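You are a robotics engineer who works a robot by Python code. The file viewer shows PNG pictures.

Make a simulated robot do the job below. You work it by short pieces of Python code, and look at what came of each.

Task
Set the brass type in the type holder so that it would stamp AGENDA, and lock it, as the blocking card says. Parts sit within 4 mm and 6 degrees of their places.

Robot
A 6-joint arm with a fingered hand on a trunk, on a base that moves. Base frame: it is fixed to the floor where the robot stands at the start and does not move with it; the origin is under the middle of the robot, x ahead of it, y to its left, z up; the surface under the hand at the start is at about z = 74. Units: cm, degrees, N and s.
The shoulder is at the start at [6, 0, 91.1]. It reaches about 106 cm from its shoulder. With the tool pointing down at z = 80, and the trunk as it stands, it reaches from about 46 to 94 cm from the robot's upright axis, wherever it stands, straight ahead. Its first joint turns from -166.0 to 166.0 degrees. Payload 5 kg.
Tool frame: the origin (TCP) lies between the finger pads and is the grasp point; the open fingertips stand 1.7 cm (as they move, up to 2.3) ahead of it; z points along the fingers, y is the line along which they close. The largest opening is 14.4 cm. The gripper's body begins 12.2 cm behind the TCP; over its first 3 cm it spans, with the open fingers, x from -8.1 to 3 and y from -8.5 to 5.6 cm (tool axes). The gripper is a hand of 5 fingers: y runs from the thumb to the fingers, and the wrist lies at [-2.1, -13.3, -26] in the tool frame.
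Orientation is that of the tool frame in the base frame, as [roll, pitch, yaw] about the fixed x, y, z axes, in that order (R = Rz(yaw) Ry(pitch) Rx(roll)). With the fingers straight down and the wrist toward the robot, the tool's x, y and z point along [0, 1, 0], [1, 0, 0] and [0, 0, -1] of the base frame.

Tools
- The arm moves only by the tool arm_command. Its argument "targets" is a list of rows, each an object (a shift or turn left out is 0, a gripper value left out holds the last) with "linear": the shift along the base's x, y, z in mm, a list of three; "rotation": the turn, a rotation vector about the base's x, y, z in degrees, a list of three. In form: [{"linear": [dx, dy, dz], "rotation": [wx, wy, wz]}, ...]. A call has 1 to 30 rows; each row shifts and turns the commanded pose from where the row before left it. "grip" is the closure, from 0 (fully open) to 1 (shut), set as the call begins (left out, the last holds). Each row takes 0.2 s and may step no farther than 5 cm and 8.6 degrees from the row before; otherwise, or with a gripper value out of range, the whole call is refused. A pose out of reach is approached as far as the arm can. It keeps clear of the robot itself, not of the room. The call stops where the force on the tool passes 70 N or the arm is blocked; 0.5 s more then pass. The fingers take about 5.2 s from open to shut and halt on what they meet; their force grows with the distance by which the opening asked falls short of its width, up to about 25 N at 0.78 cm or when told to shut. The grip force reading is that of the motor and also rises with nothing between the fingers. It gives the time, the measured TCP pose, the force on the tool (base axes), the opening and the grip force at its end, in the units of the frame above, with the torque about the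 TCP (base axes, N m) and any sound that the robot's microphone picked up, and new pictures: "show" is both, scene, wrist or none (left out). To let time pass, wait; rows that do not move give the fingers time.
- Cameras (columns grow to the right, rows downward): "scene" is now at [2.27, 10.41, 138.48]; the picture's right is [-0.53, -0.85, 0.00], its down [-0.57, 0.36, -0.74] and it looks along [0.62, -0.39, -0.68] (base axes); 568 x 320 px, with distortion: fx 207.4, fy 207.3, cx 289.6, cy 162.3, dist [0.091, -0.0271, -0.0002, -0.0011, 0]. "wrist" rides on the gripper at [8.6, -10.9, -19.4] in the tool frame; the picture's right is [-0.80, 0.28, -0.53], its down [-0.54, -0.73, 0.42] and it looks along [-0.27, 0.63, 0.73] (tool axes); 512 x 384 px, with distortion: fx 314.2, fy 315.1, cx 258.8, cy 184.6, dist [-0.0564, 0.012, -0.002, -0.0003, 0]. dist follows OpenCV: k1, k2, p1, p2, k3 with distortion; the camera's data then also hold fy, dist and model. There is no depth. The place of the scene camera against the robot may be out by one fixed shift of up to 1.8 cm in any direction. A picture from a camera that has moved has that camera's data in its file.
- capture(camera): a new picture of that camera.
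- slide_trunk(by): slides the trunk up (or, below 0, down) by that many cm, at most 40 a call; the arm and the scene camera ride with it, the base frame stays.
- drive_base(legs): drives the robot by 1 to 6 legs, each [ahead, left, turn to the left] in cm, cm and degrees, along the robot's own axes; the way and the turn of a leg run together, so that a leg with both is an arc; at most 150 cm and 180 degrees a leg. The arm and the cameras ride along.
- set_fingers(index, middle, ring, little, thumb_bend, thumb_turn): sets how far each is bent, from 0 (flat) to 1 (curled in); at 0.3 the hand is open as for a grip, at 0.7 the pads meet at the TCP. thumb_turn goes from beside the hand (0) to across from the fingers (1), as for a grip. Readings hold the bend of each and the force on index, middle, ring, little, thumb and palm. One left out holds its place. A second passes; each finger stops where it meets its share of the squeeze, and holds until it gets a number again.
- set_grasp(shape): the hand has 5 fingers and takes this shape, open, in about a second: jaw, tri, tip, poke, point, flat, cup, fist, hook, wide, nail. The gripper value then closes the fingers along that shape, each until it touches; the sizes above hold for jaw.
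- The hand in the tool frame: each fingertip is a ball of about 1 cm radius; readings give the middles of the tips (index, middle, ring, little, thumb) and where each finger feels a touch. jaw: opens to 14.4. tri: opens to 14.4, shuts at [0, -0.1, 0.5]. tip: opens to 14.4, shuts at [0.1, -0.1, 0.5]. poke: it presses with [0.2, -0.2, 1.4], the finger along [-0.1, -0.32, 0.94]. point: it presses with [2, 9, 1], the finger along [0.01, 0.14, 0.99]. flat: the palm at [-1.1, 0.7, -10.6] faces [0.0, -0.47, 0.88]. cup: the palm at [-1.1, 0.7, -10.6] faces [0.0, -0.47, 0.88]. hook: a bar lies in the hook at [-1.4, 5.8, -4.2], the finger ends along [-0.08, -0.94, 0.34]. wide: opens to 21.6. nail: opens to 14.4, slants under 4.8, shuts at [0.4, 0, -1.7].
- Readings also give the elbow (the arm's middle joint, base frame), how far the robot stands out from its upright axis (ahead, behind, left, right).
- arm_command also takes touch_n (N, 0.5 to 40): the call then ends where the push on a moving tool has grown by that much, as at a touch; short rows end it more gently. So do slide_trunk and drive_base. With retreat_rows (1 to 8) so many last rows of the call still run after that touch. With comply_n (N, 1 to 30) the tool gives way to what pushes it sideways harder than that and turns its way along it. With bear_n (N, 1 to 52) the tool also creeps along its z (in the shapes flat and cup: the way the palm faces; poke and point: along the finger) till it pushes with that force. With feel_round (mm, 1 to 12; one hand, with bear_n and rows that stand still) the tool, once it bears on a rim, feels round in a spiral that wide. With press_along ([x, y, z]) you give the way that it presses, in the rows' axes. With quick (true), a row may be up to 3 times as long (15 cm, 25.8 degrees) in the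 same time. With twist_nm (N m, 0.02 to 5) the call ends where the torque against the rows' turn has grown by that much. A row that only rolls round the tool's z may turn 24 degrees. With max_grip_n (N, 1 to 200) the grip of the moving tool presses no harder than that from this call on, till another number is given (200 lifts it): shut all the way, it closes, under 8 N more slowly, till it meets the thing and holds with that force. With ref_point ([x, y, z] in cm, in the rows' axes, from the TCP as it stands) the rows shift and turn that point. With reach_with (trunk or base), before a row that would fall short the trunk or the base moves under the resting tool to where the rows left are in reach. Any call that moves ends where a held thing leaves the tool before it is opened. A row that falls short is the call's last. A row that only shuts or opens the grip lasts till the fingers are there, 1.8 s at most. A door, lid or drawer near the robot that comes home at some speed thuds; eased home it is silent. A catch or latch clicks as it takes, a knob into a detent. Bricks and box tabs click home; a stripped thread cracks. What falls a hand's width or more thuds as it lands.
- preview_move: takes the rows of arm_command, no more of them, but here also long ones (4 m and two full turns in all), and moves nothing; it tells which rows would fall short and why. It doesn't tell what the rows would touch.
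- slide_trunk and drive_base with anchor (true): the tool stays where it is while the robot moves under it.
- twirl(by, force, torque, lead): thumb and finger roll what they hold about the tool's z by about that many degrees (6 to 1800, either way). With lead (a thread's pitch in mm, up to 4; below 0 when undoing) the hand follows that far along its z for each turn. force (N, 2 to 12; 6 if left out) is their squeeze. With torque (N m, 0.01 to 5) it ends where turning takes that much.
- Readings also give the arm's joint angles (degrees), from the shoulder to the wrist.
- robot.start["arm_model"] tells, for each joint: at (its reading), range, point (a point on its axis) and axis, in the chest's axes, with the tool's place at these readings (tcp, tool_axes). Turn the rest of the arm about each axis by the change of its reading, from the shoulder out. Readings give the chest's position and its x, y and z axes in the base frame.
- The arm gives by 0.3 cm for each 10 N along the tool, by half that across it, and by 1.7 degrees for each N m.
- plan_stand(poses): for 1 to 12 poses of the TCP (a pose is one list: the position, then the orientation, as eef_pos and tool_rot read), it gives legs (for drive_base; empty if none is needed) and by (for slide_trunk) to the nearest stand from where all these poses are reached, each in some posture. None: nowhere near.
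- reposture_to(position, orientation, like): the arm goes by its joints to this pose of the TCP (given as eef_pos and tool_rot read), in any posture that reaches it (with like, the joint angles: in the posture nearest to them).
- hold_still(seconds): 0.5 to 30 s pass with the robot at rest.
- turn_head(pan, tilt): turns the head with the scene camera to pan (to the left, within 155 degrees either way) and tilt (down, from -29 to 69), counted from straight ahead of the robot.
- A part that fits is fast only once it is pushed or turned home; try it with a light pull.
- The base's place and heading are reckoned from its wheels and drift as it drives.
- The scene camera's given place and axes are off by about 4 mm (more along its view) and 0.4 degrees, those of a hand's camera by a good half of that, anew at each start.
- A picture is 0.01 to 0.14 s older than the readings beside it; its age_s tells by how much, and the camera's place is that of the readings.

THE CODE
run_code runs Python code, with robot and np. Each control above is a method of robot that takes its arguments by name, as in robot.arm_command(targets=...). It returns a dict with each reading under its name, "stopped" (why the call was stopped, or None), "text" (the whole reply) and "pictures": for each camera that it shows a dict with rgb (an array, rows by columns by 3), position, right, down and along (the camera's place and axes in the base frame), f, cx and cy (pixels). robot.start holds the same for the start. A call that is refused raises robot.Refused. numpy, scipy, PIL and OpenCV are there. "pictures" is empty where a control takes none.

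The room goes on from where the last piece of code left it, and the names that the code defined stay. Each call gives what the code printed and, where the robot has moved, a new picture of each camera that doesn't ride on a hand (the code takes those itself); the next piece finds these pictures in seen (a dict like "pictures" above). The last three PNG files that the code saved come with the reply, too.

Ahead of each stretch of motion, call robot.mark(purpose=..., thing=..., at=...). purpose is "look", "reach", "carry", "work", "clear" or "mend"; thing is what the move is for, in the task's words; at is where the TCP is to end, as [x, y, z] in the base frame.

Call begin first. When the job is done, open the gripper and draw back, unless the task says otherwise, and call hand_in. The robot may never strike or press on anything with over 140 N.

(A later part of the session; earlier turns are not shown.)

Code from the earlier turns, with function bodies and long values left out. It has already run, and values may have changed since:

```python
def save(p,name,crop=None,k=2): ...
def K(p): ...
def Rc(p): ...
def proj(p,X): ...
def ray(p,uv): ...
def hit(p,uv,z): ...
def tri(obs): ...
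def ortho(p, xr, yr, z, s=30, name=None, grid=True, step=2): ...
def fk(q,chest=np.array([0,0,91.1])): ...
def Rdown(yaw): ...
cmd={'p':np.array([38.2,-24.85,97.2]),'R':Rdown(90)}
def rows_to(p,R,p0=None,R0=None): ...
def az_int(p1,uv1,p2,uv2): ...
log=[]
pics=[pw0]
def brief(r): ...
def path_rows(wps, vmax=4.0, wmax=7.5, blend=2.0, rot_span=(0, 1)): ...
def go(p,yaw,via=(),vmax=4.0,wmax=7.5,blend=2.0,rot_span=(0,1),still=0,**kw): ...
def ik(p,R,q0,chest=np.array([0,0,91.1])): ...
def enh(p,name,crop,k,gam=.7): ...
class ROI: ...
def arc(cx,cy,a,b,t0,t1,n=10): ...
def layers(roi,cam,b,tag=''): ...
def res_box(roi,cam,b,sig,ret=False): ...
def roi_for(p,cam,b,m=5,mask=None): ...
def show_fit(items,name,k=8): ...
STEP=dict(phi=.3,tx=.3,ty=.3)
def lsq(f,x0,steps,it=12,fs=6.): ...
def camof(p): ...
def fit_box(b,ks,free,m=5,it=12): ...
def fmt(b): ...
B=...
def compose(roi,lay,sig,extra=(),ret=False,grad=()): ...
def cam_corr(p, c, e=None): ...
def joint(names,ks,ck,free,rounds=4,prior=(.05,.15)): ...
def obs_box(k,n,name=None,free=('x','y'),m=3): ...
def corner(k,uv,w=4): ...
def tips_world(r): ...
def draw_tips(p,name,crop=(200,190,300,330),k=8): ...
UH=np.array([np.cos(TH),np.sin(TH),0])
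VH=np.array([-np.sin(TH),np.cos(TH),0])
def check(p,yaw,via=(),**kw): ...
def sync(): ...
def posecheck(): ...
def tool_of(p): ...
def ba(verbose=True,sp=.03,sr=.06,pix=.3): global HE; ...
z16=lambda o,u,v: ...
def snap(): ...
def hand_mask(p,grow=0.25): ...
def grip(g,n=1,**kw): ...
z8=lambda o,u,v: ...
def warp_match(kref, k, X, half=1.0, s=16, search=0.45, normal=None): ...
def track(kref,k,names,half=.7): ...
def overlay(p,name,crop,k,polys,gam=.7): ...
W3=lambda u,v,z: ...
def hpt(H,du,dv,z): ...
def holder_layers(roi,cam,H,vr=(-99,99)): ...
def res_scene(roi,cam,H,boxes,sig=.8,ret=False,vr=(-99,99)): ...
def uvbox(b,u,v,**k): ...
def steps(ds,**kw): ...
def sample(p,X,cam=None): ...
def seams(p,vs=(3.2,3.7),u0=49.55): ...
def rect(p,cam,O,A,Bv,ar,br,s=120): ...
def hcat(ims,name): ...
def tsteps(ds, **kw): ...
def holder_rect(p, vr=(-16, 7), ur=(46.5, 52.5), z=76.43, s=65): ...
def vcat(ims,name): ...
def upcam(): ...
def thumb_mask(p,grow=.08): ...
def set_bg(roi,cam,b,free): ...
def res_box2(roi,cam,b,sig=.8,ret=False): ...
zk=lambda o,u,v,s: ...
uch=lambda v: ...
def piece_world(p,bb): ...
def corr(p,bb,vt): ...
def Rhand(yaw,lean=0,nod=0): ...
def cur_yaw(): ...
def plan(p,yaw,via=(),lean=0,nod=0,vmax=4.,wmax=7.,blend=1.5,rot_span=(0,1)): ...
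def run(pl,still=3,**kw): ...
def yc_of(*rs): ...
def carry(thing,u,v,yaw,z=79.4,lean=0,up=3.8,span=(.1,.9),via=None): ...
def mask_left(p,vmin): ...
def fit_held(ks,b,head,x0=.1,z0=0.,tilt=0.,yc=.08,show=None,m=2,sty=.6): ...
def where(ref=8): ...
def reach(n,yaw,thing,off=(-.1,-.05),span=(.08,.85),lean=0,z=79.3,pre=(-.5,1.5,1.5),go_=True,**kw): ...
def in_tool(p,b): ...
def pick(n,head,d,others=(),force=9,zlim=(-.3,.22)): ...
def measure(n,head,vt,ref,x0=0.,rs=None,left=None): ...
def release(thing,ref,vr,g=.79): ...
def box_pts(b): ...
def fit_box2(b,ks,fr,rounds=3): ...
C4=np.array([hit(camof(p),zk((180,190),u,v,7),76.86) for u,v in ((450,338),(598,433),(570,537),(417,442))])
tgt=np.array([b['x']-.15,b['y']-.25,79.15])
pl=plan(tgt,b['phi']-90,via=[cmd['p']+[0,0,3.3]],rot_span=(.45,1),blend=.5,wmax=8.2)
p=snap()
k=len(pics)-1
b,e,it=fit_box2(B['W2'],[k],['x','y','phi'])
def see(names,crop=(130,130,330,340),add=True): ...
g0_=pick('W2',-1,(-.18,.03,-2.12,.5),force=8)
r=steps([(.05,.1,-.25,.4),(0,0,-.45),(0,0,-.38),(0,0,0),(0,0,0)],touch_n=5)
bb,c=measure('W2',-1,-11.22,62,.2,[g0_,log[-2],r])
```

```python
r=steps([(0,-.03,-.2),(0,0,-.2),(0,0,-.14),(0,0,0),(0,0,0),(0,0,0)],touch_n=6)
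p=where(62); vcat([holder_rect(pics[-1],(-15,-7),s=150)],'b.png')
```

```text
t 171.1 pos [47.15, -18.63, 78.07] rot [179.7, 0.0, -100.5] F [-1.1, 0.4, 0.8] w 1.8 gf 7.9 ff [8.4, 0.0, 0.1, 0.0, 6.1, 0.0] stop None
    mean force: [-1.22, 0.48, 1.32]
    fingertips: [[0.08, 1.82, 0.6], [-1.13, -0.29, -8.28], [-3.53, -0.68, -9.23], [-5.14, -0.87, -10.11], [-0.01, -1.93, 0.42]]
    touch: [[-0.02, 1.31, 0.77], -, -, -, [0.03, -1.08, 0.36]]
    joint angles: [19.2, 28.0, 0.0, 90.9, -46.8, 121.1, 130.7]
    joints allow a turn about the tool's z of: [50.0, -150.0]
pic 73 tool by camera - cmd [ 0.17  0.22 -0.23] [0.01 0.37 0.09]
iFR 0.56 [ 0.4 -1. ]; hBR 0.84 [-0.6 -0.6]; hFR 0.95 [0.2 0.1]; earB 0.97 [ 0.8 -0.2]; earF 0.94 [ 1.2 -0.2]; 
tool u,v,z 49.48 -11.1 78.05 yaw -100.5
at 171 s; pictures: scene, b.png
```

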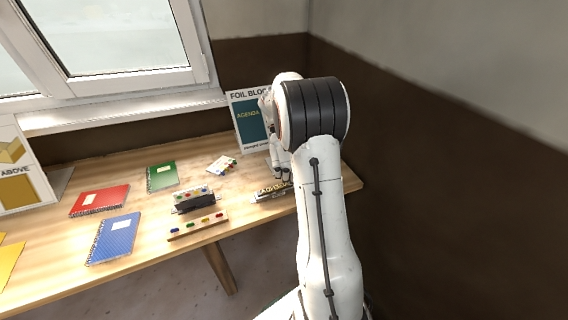

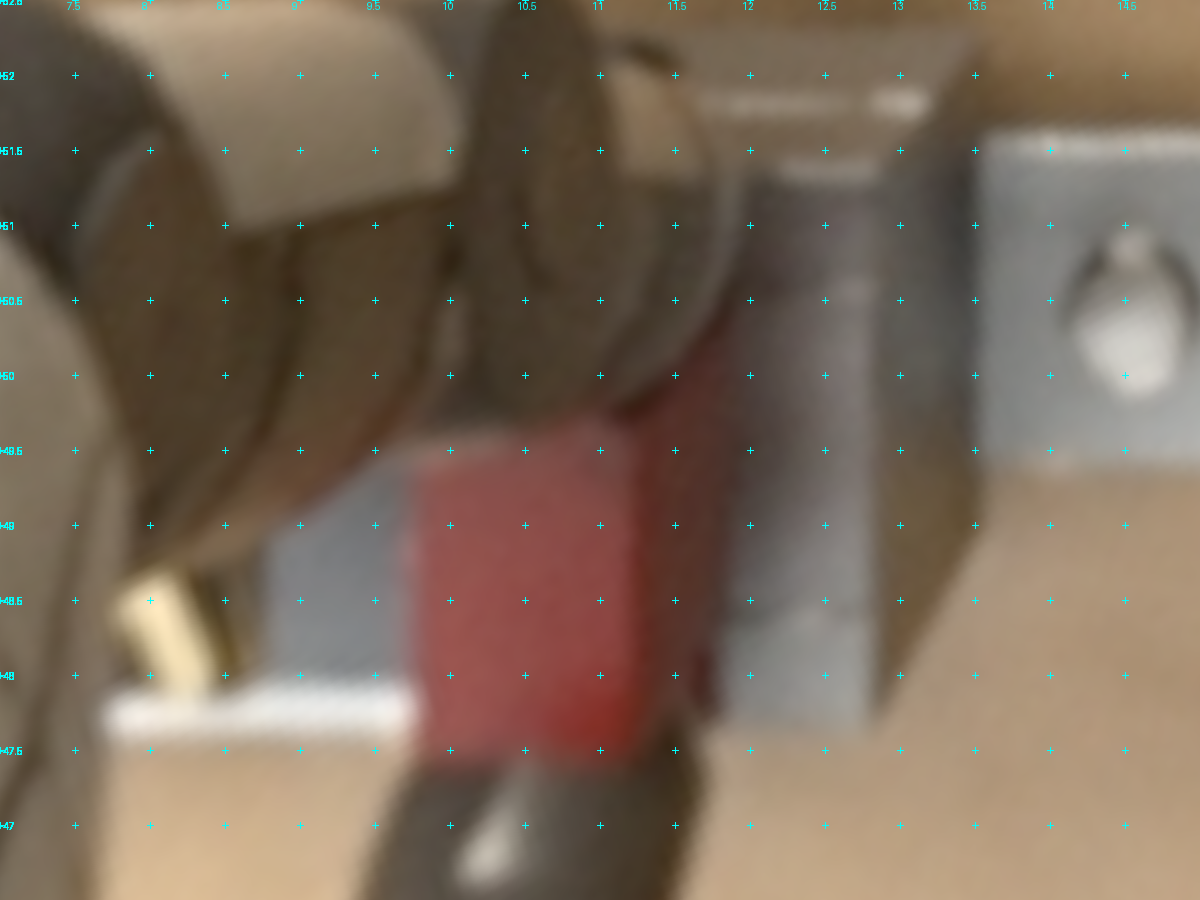

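```python
p=release('red wedge',62,(-16,-4))
vcat([holder_rect(pics[-1],(-15,-7),s=150)],'b.png'); enh(p,'a.png',(180,190,310,320),7,.7)
```

```text
t 172.6 pos [47.18, -18.64, 78.04] rot [179.8, 0.0, -100.5] F [-0.3, 0.9, -0.2] w 3.13 gf 0.0 ff [0.0, 0.0, 0.1, 0.0, 0.0, 0.0] stop None
    mean force: [-0.02, 0.02, 0.53]
    fingertips: [[-0.01, 2.6, 0.56], [-1.12, -0.59, -6.69], [-3.52, -1.0, -8.26], [-5.22, -0.99, -9.13], [0.02, -2.54, 0.41]]
    joint angles: [19.2, 28.0, 0.0, 91.0, -46.8, 121.0, 130.8]
    joints allow a turn about the tool's z of: [50.0, -150.0]
pic 74 tool by camera - cmd [ 0.22  0.21 -0.25] [-0.01  0.3   0.09]
iBR 0.6 [0.5 1.8]; iFR 0.57 [-0.1 -0.7]; hBR 0.82 [-0.7 -0.7]; hFR 0.81 [-0.   0.6]; earB 0.97 [ 0.9 -0.3]; earF 0.91 [1.2 0.2]; 
tool u,v,z 49.52 -11.11 78.05 yaw -100.5
at 173 s; pictures: scene, b.png, a.png
```

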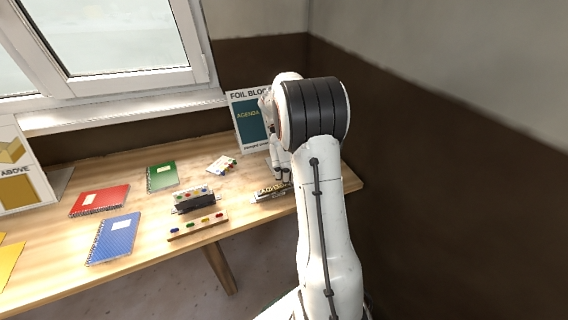

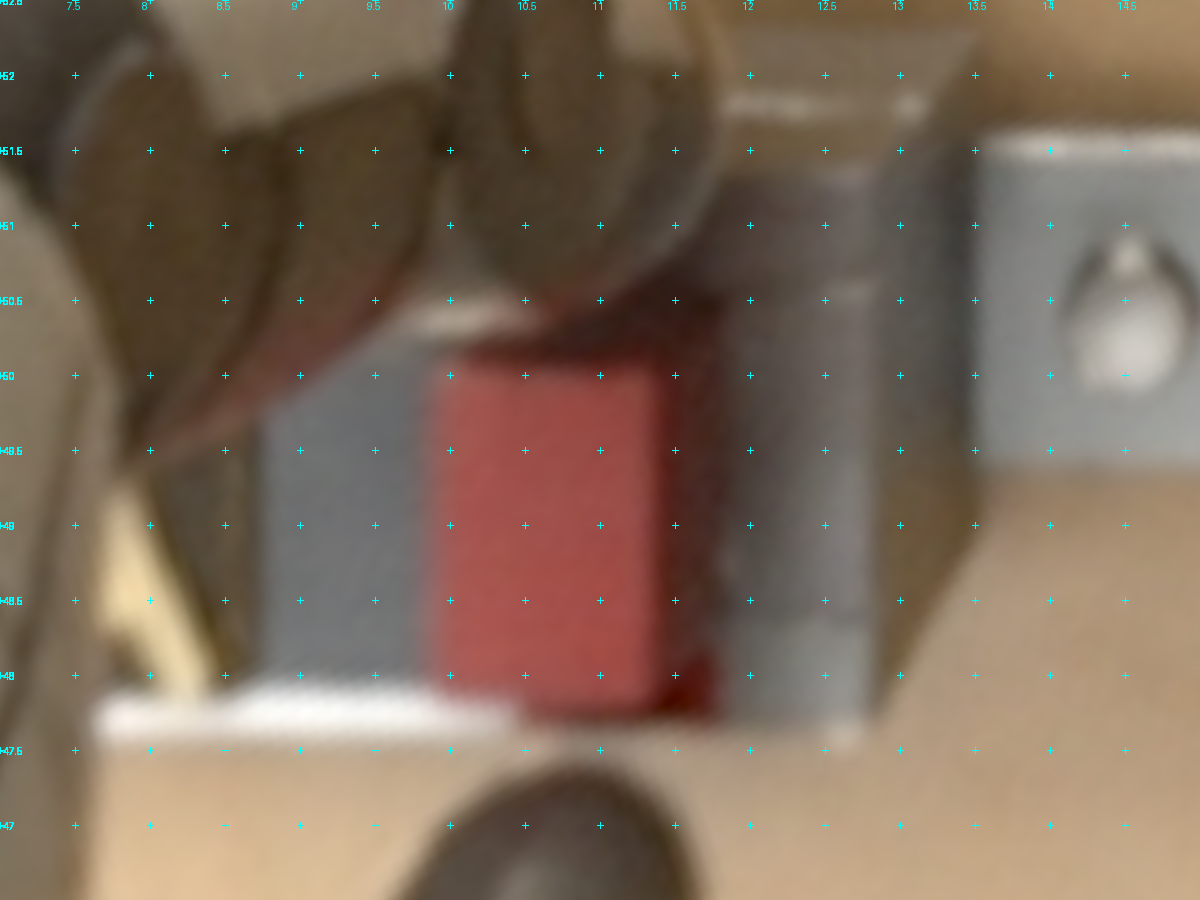

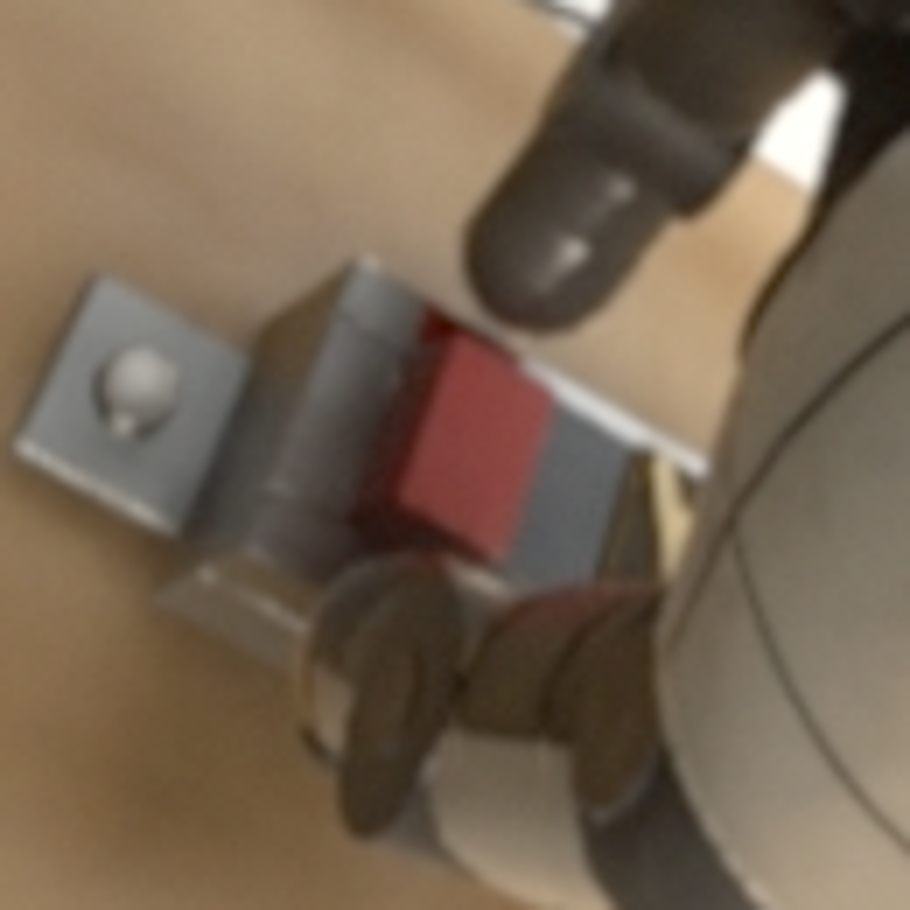

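```python
robot.mark(purpose='reach',thing='red wedge',at=W3(49.3,-11.1,79.1).tolist())
r=steps([(0,0,.8),(0,0,1.1),(-.2,0,.7)])
r=robot.set_grasp(shape='poke'); log.append(r); brief(r)
p=where(74); vcat([holder_rect(pics[-1],(-16,-4),s=110,z=77.6)],'b.png'); enh(p,'a.png',(130,130,400,384),4,.7)
t,R=tool_of(p); tip=t+R@np.array(r['fingertips'][0]); print('index ball',tip@UH,tip@VH,tip[2])
```

```text
t 173.7 pos [46.97, -18.66, 80.76] rot [179.9, 0.1, -100.5] F [0.4, -0.6, -0.5] w 3.13 gf 0.1 ff [0.0, 0.1, 0.1, 0.0, 0.0, 0.0] stop None
    fingertips: [[-0.01, 2.6, 0.56], [-1.26, -0.53, -6.75], [-3.5, -1.0, -7.81], [-5.18, -1.23, -8.83], [0.02, -2.54, 0.41]]
    joint angles: [19.2, 25.9, 0.0, 90.0, -49.5, 125.6, 127.7]
    joints allow a turn about the tool's z of: [50.0, -150.0]
t 175.2 pos [46.92, -18.57, 80.69] rot [179.8, 0.0, -100.5] F [-0.2, 0.3, 0.2] w 0.0 gf 0.0 ff [0.1, 0.1, 0.0, 0.0, 0.0, 0.1] stop None
    fingertips: [[0.28, 0.47, 0.6], [-1.26, -0.52, -6.38], [-3.46, -1.1, -7.21], [-5.37, -1.24, -7.99], [1.41, 0.01, -5.51]]
    joint angles: [19.2, 26.0, 0.0, 89.9, -49.7, 125.9, 127.6]
pic 75 tool by camera - cmd [ 0.13  0.18 -0.16] [-0.01  0.21  0.1 ]
hBR 0.74 [-0.2 -1.7]; hFR 0.62 [-2.6 -0.2]; earB 0.96 [-1.  -1.3]; earF 0.92 [-1.2 -1.5]; 
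tool u,v,z 49.27 -11.02 80.72 yaw -100.5
index ball 48.79146919308916 -11.285681459234702 80.11971591616253
at 175 s; pictures: scene, b.png, a.png
```

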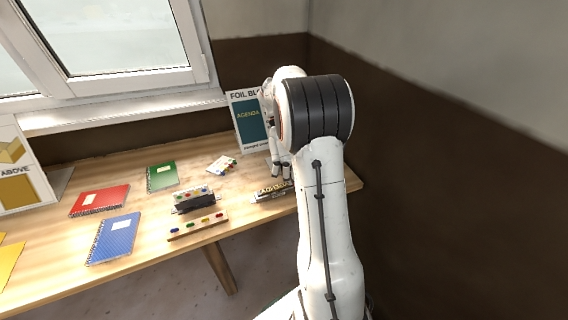

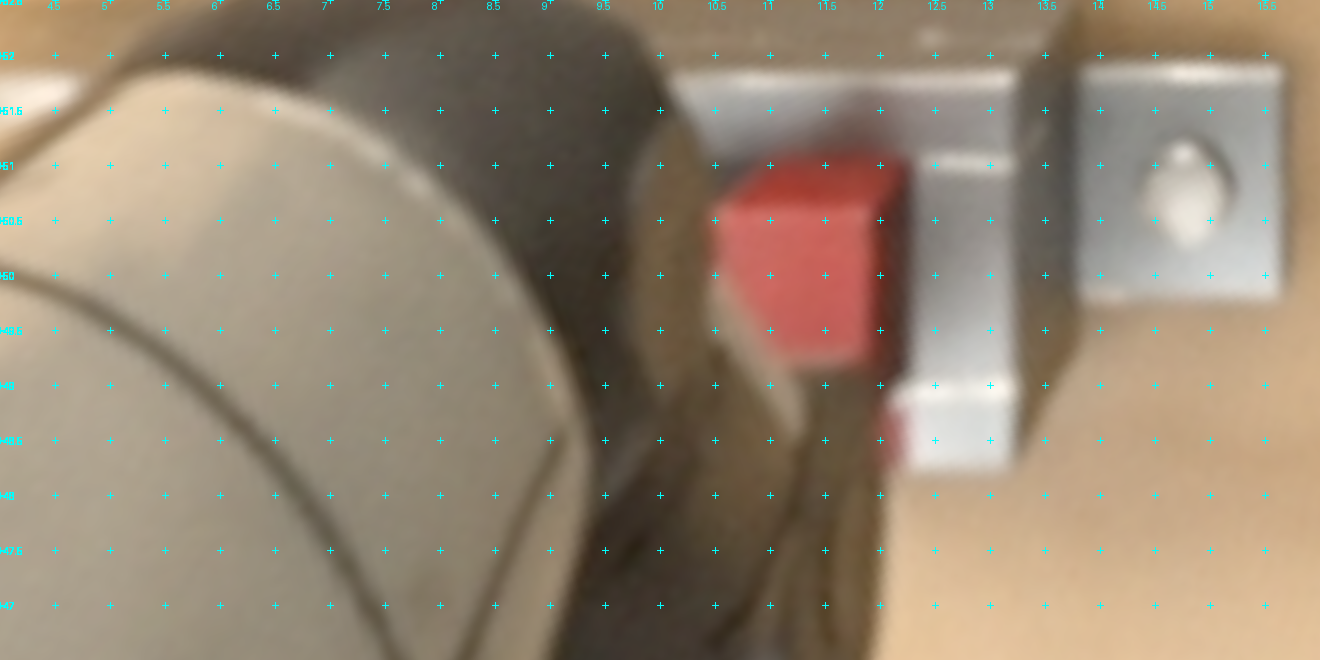

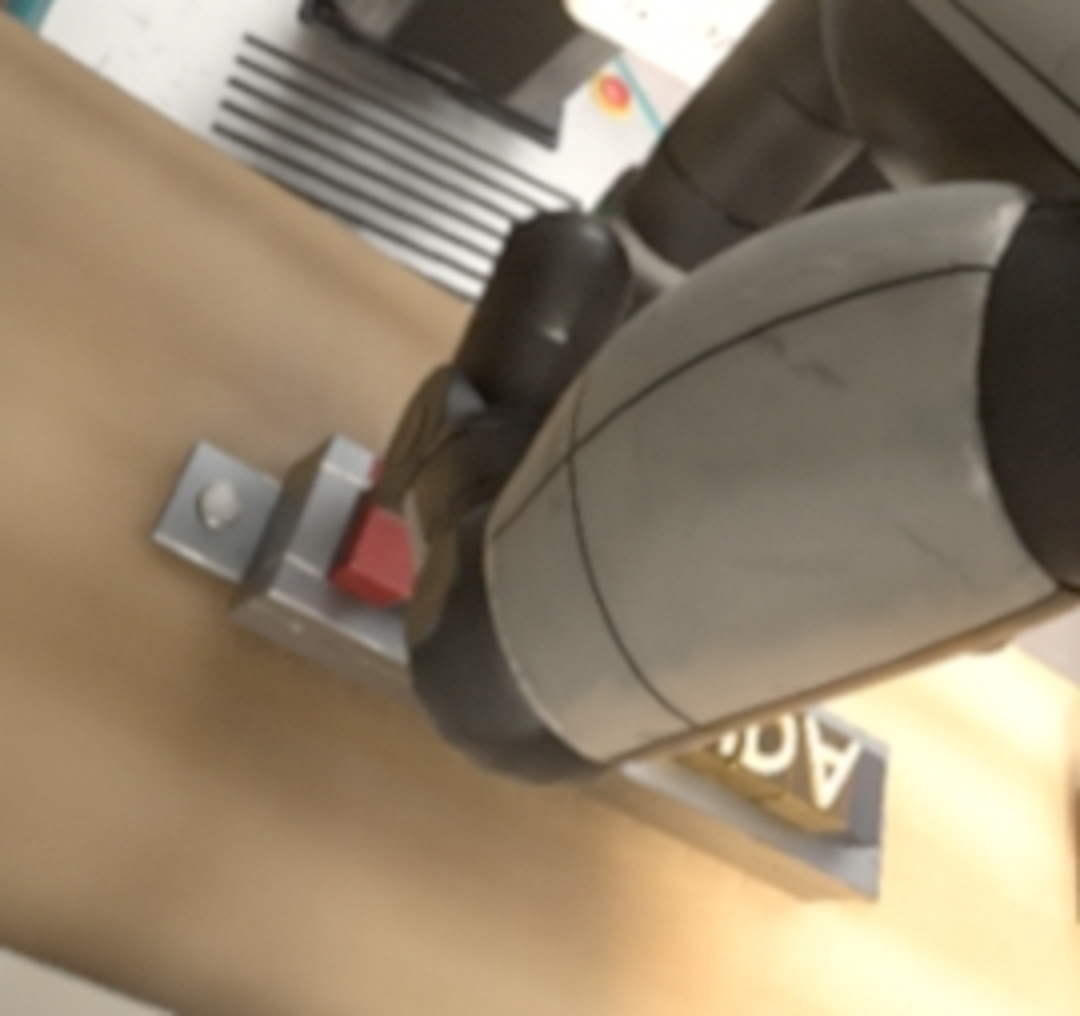

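```python
robot.mark(purpose='work',thing='red wedge',at=W3(49.85,-10.94,78.8).tolist())
r=steps([(.3,.04,-.3),(.28,.04,-.4),(0,0,-.45),(0,0,-.3)]+[(0,0,-.2)]*6+[(0,0,0)]*3,touch_n=22)
print(r['text'])
p=snap(); enh(p,'a.png',(130,130,400,384),4,.7)
```

```text
t 178.1 pos [47.62, -18.61, 79.23] rot [179.8, -0.5, -100.8] F [-0.8, -0.8, 6.7] w 0.0 gf 0.1 ff [6.1, 0.0, 0.0, 0.1, 0.1, 0.0] stop stopped in row 12: the force on the tool changed by as much as was asked; the commanded pose now lies on the row's line, as far along as the tool got
    mean force: [-4.09, 0.65, 23.01]
    fingertips: [[0.24, 0.23, 0.49], [-1.34, -0.67, -6.58], [-3.5, -1.0, -7.88], [-5.32, -1.17, -8.78], [0.81, -0.45, -5.77]]
    touch: [[0.68, 0.63, 1.58], -, -, -, -]
    joint angles: [18.9, 27.9, 0.0, 89.4, -48.3, 123.6, 130.0]
    joints allow a turn about the tool's z of: [50.0, -150.0]
    heard: snap
    stopped in row 12: the force on the tool changed by as much as was asked; the commanded pose now lies on the row's line, as far along as the tool got
time_s: 178.1
eef_pos: [47.62, -18.61, 79.23]
tool_rot: [179.8, -0.5, -100.8]
force: [-0.8, -0.8, 6.7]
mean force: [-4.09, 0.65, 23.01]
moment: [-0.03, 0.04, -0.03]
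gripper_width: 0.0
grip_force: 0.1
shape: poke
bend: [0.71, 0.93, 0.95, 0.96, 1.0, 1.0]
finger forces: [6.1, 0.0, 0.0, 0.1, 0.1, 0.0]
fingertips: [[0.24, 0.23, 0.49], [-1.34, -0.67, -6.58], [-3.5, -1.0, -7.88], [-5.32, -1.17, -8.78], [0.81, -0.45, -5.77]]
touch: [[0.68, 0.63, 1.58], -, -, -, -]
joint angles: [18.9, 27.9, 0.0, 89.4, -48.3, 123.6, 130.0]
elbow: [24.88, -6.45, 120.23]
joints allow a turn about the tool's z of: [50.0, -150.0]
trunk travel left (down, up): [-32.0, 27.0]
robot x, y, heading: [-0.06, 0.25, -0.2]
stands out: [67.6, 31.9, 31.9, 31.9]
chest position: [0.17, -0.0, 91.0]
chest axes: [[1.0, 0.0, -0.0008], [0.0, 1.0, 0.0001], [0.0008, -0.0001, 1.0]]
head pan, tilt: [-32.0, 42.6]
heard: snap
stopped in row 12: the force on the tool changed by as much as was asked; the commanded pose now lies on the row's line, as far along as the tool got
pic 76 tool by camera - cmd [0.14 0.23 0.09] [-0.46  0.36 -0.27]
at 178 s; pictures: scene, a.png
```

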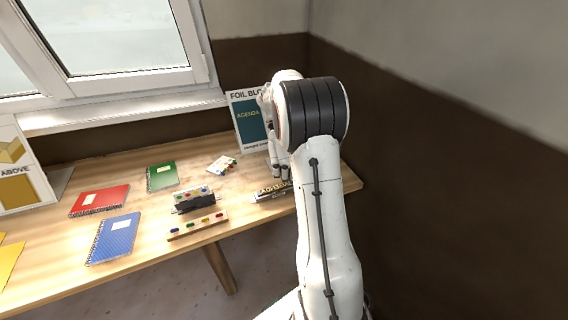

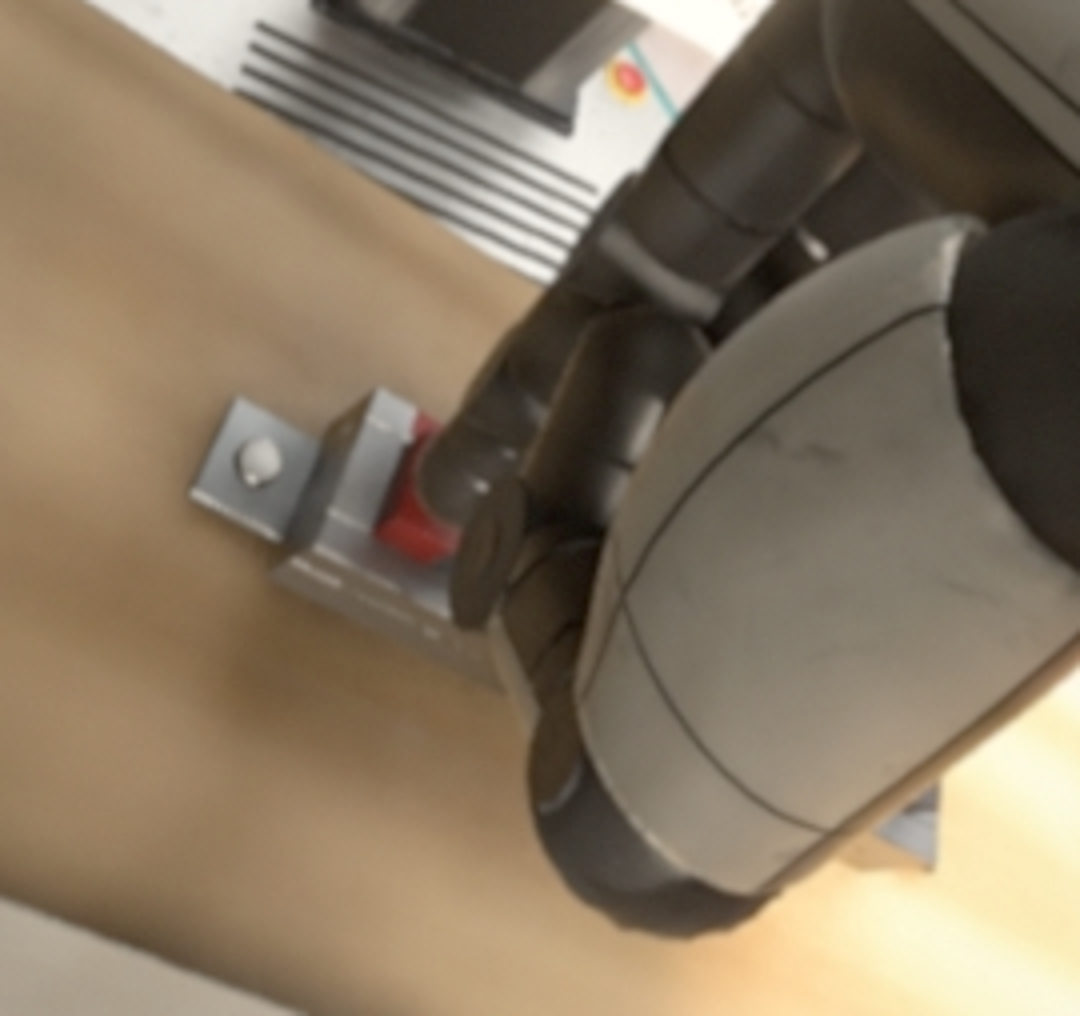

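```python
print(cmd)
print(UH, VH)
print(W3(49.5,4,88), W3(46,0,90))
```

```text
{'p': array([ 47.32, -18.86,  79.23]), 'R': Rotation.from_matrix(array([[-0.18, -0.98, -0.  ],
                            [-0.98,  0.18,  0.  ],
                            [ 0.  ,  0.  , -1.  ]])), 'yaw': -102.74112599176928, 'lean': 0, 'nod': 0}
[ 0.99 -0.16  0.  ] [0.16 0.99 0.  ]
[49.52 -3.79 88.  ] [45.43 -7.2  90.  ]
at 178 s; pictures: none, as the robot has not moved
```

```python
print(log[-1]['text'])
print(cur_yaw())
for i in (18,39,62):
    print(i, pics[i]['cmd_p']@UH, pics[i]['cmd_p']@VH, pics[i]['cmd_p'][2])
def wproj(P,R,X):
    c=P+R.apply([8.6,-10.9,-19.4]); r=R.apply([-0.80,0.28,-0.53]); d=R.apply([-0.54,-0.73,0.42]); a=R.apply([-0.27,0.63,0.73])
    x=np.array(X)-c
    return np.array([258.8+314.2*(x@r)/(x@a),184.6+315.1*(x@d)/(x@a)]).round(0), round(float(np.linalg.norm(x)),1)
for tgt in [(49.5,4,88),(48,0,88),(47,-3,89),(46,-6,90),(45,-10,90)]:
    P=W3(*tgt)
    print(tgt,[wproj(P,cmd['R'],W3(49.55,v,77.7)) for v in (3,-4.5,-12)], wproj(P,cmd['R'],P))
pl=plan(W3(48,0,89),cur_yaw(),via=[cmd['p']+np.array([0,0,6.])])
```

```text
time_s: 178.1
eef_pos: [47.62, -18.61, 79.23]
tool_rot: [179.8, -0.5, -100.8]
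force: [-0.8, -0.8, 6.7]
mean force: [-4.09, 0.65, 23.01]
moment: [-0.03, 0.04, -0.03]
gripper_width: 0.0
grip_force: 0.1
shape: poke
bend: [0.71, 0.93, 0.95, 0.96, 1.0, 1.0]
finger forces: [6.1, 0.0, 0.0, 0.1, 0.1, 0.0]
fingertips: [[0.24, 0.23, 0.49], [-1.34, -0.67, -6.58], [-3.5, -1.0, -7.88], [-5.32, -1.17, -8.78], [0.81, -0.45, -5.77]]
touch: [[0.68, 0.63, 1.58], -, -, -, -]
joint angles: [18.9, 27.9, 0.0, 89.4, -48.3, 123.6, 130.0]
elbow: [24.88, -6.45, 120.23]
joints allow a turn about the tool's z of: [50.0, -150.0]
trunk travel left (down, up): [-32.0, 27.0]
robot x, y, heading: [-0.06, 0.25, -0.2]
stands out: [67.6, 31.9, 31.9, 31.9]
chest position: [0.17, -0.0, 91.0]
chest axes: [[1.0, 0.0, -0.0008], [0.0, 1.0, 0.0001], [0.0008, -0.0001, 1.0]]
head pan, tilt: [-32.0, 42.6]
heard: snap
stopped in row 12: the force on the tool changed by as much as was asked; the commanded pose now lies on the row's line, as far along as the tool got
-100.60000000000001
18 49.62 0.9999999999999993 79.7
39 49.220000000000006 -9.150000000000002 78.95
62 49.2725 -10.040000000000001 78.19
(49.5, 4, 88) [(array([191., 274.]), 32.5), (array([118., 238.]), 31.5), (array([ 34., 195.]), 32.3)] (array([254., 250.]), 23.9)
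(48, 0, 88) [(array([220., 306.]), 33.3), (array([151., 272.]), 31.4), (array([ 70., 233.]), 31.2)] (array([254., 250.]), 23.9)
(47, -3, 89) [(array([238., 330.]), 35.1), (array([172., 299.]), 32.6), (array([ 95., 263.]), 31.8)] (array([254., 250.]), 23.9)
(46, -6, 90) [(array([254., 351.]), 37.1), (array([191., 323.]), 34.1), (array([119., 290.]), 32.6)] (array([254., 250.]), 23.9)
(45, -10, 90) [(array([282., 376.]), 39.0), (array([222., 349.]), 35.3), (array([154., 319.]), 33.0)] (array([254., 250.]), 23.9)
7 rows; every row is in reach | q end [  8.  19.  88. -54. 142. 127.] max step [3. 2. 2. 3. 6. 3.] min q5 124.0 wall gap [29.73 16.01]
at 178 s; pictures: scene
```

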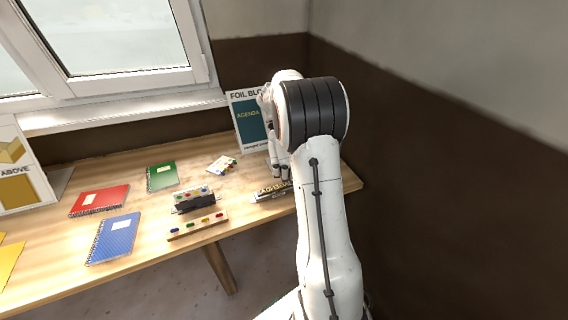

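```python
tgt=W3(47.5,-3,89)
pl=plan(tgt,cur_yaw(),via=[cmd['p']+np.array([0,0,6.])])
robot.mark(purpose='clear',thing='red wedge',at=tgt.round(1).tolist())
r=run(pl,still=0)
p=snap()
from PIL import Image
Image.fromarray(p['rgb']).resize((1024,768),Image.LANCZOS).save('a.png')
vcat([holder_rect(p,(-14,5),s=75,z=77.7)],'b.png')
```

```text
6 rows; every row is in reach | q end [ 11.  18.  89. -56. 142. 124.] max step [3. 3. 2. 3. 6. 3.] min q5 124.0 wall gap [29.73 16.01]
t 179.8 pos [46.83, -10.4, 88.65] rot [179.9, -0.5, -100.8] F [-0.3, 0.5, -0.1] w 0.0 gf 0.0 ff [0.0, 0.1, 0.0, 0.0, 0.0, 0.2] stop None
    fingertips: [[0.45, -0.12, 0.37], [-1.34, -0.67, -6.58], [-3.5, -1.0, -7.88], [-5.32, -1.17, -8.78], [0.81, -0.45, -5.77]]
    joint angles: [11.0, 18.7, 0.0, 88.8, -55.5, 141.3, 125.0]
    joints allow a turn about the tool's z of: [50.0, -170.0]
pic 77 tool by camera - cmd [ 0.37  0.01 -0.33] [-0.59  0.33 -0.28]
at 180 s; pictures: scene, a.png, b.png
```

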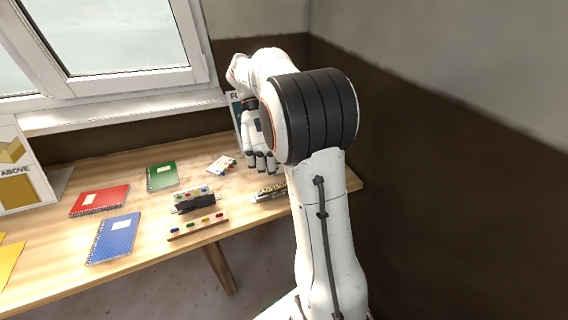

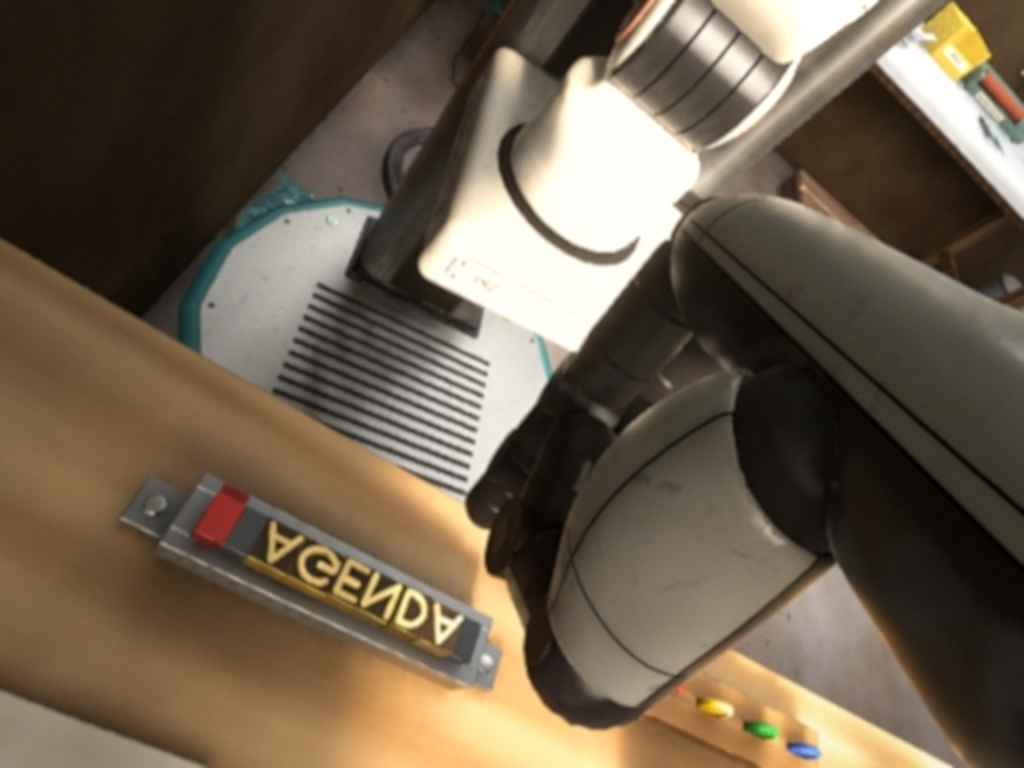

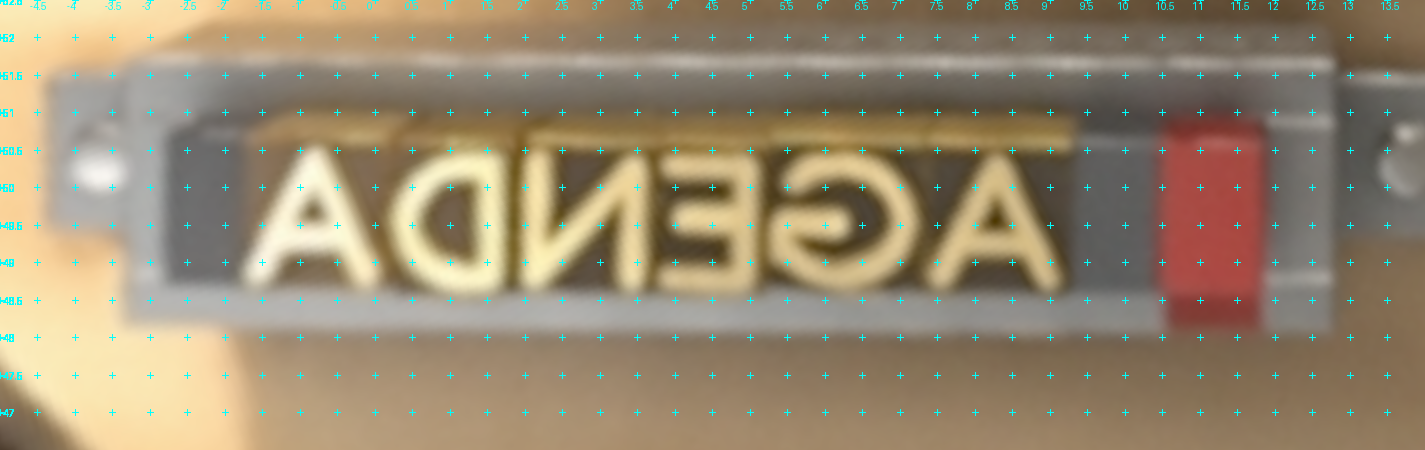

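```python
robot.mark(purpose='clear',thing='type holder',at=cmd['p'].round(1).tolist())
r=robot.set_grasp(shape='jaw'); log.append(r); brief(r)
ims=[robot.capture(camera='wrist')['pictures']['wrist']['rgb'].astype(float) for _ in range(4)]
im=np.clip(np.mean(ims,0),0,255).astype(np.uint8)
Image.fromarray(im).resize((1024,768),Image.LANCZOS).save('a.png')
Image.fromarray(im).crop((50,225,270,365)).resize((1320,840),Image.LANCZOS).save('b.png')
s=robot.capture(camera='scene')['pictures']['scene']['rgb']
Image.fromarray(s).crop((140,70,380,260)).resize((1200,950),Image.LANCZOS).save('c.png')
```

```text
t 180.7 pos [46.82, -10.41, 88.63] rot [179.8, -0.4, -100.7] F [-0.6, 0.2, 0.5] w 13.27 gf 0.0 ff [0.0, 0.0, 0.0, 0.0, 0.1, 0.0] stop None
    fingertips: [[0.75, 7.95, 0.44], [-1.54, 7.2, 0.57], [-3.84, 7.7, 0.15], [-6.01, 7.09, -2.24], [0.01, -7.97, 0.43]]
    joint angles: [11.1, 18.7, 0.0, 88.8, -55.5, 141.4, 124.8]
at 181 s; pictures: scene, a.png, b.png, c.png
```

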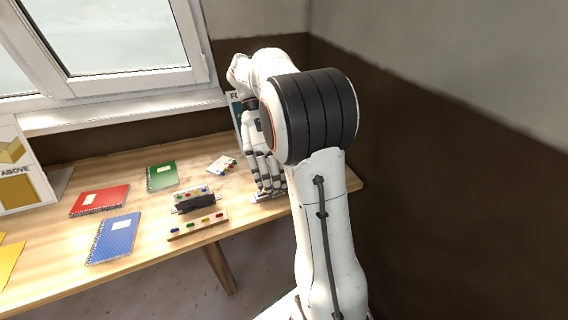

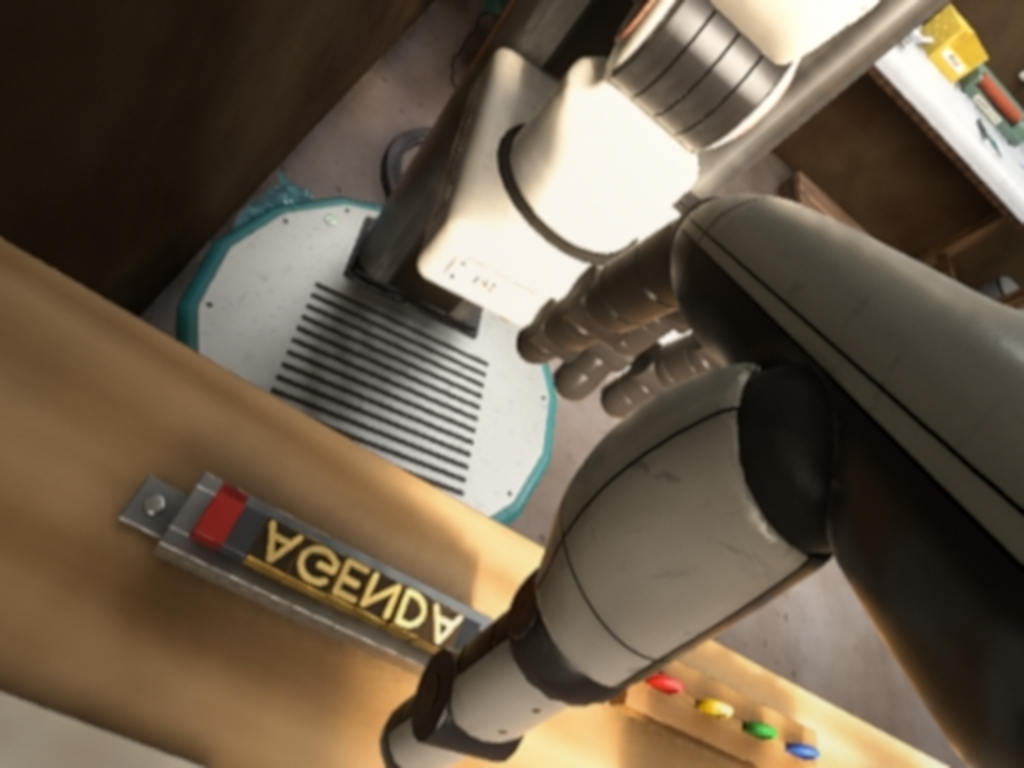

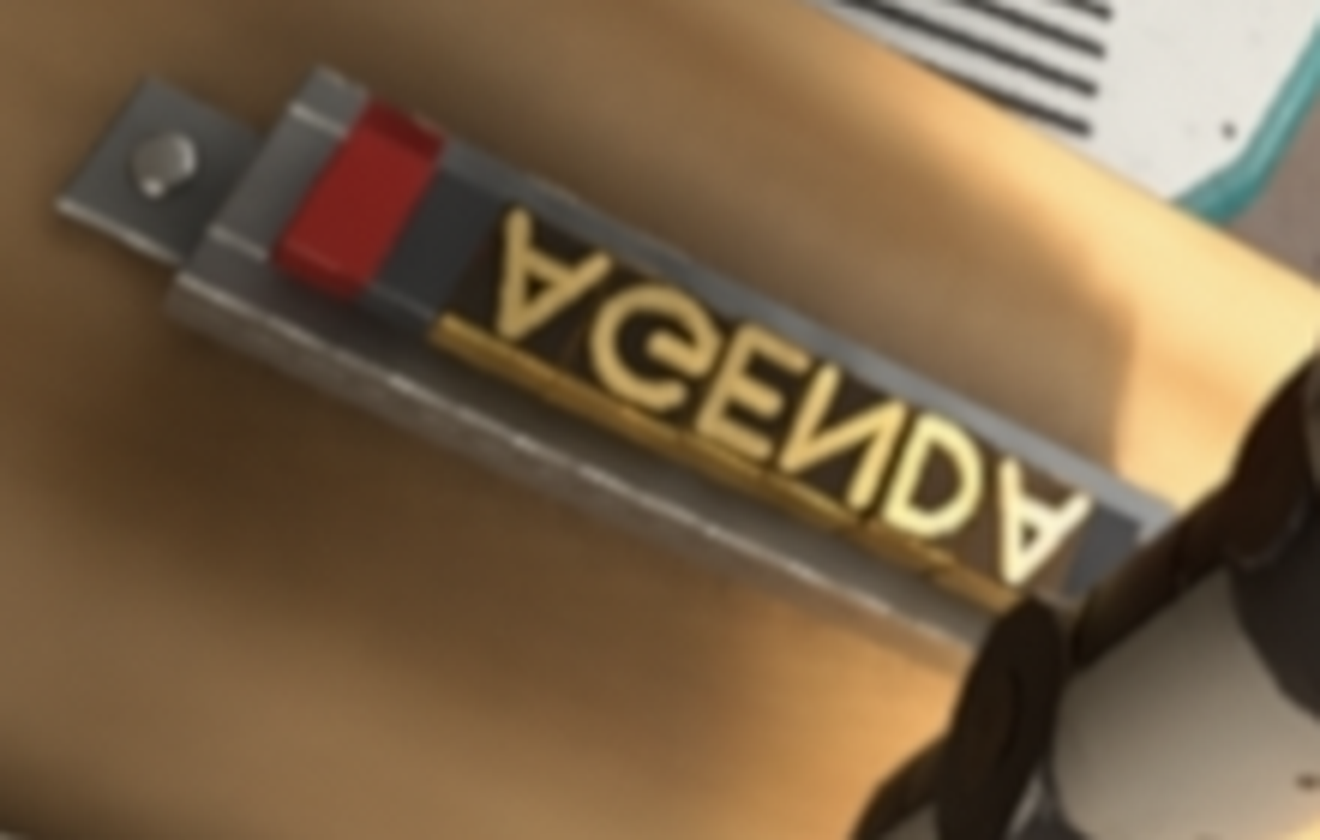

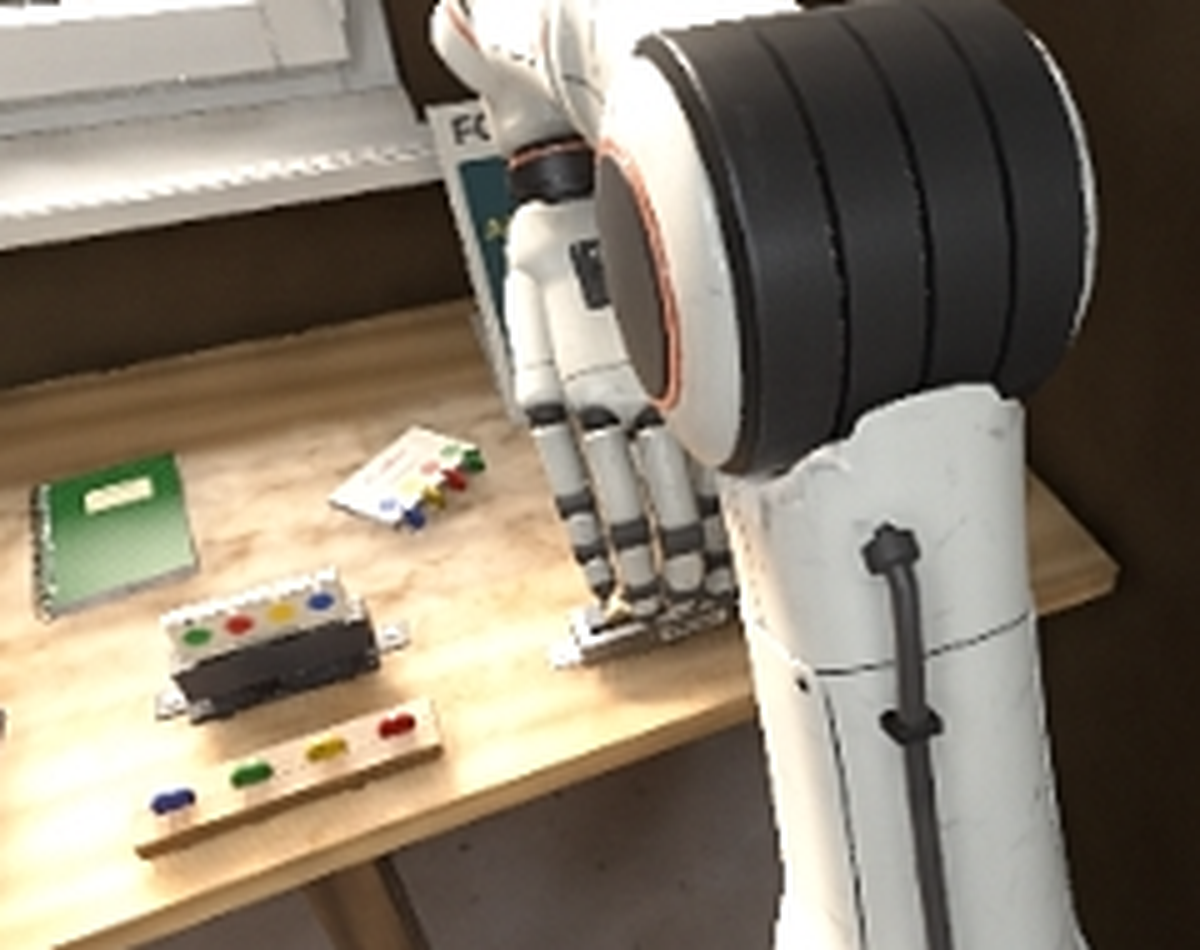

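Request:
hand_in()

```text
Handed in.
```

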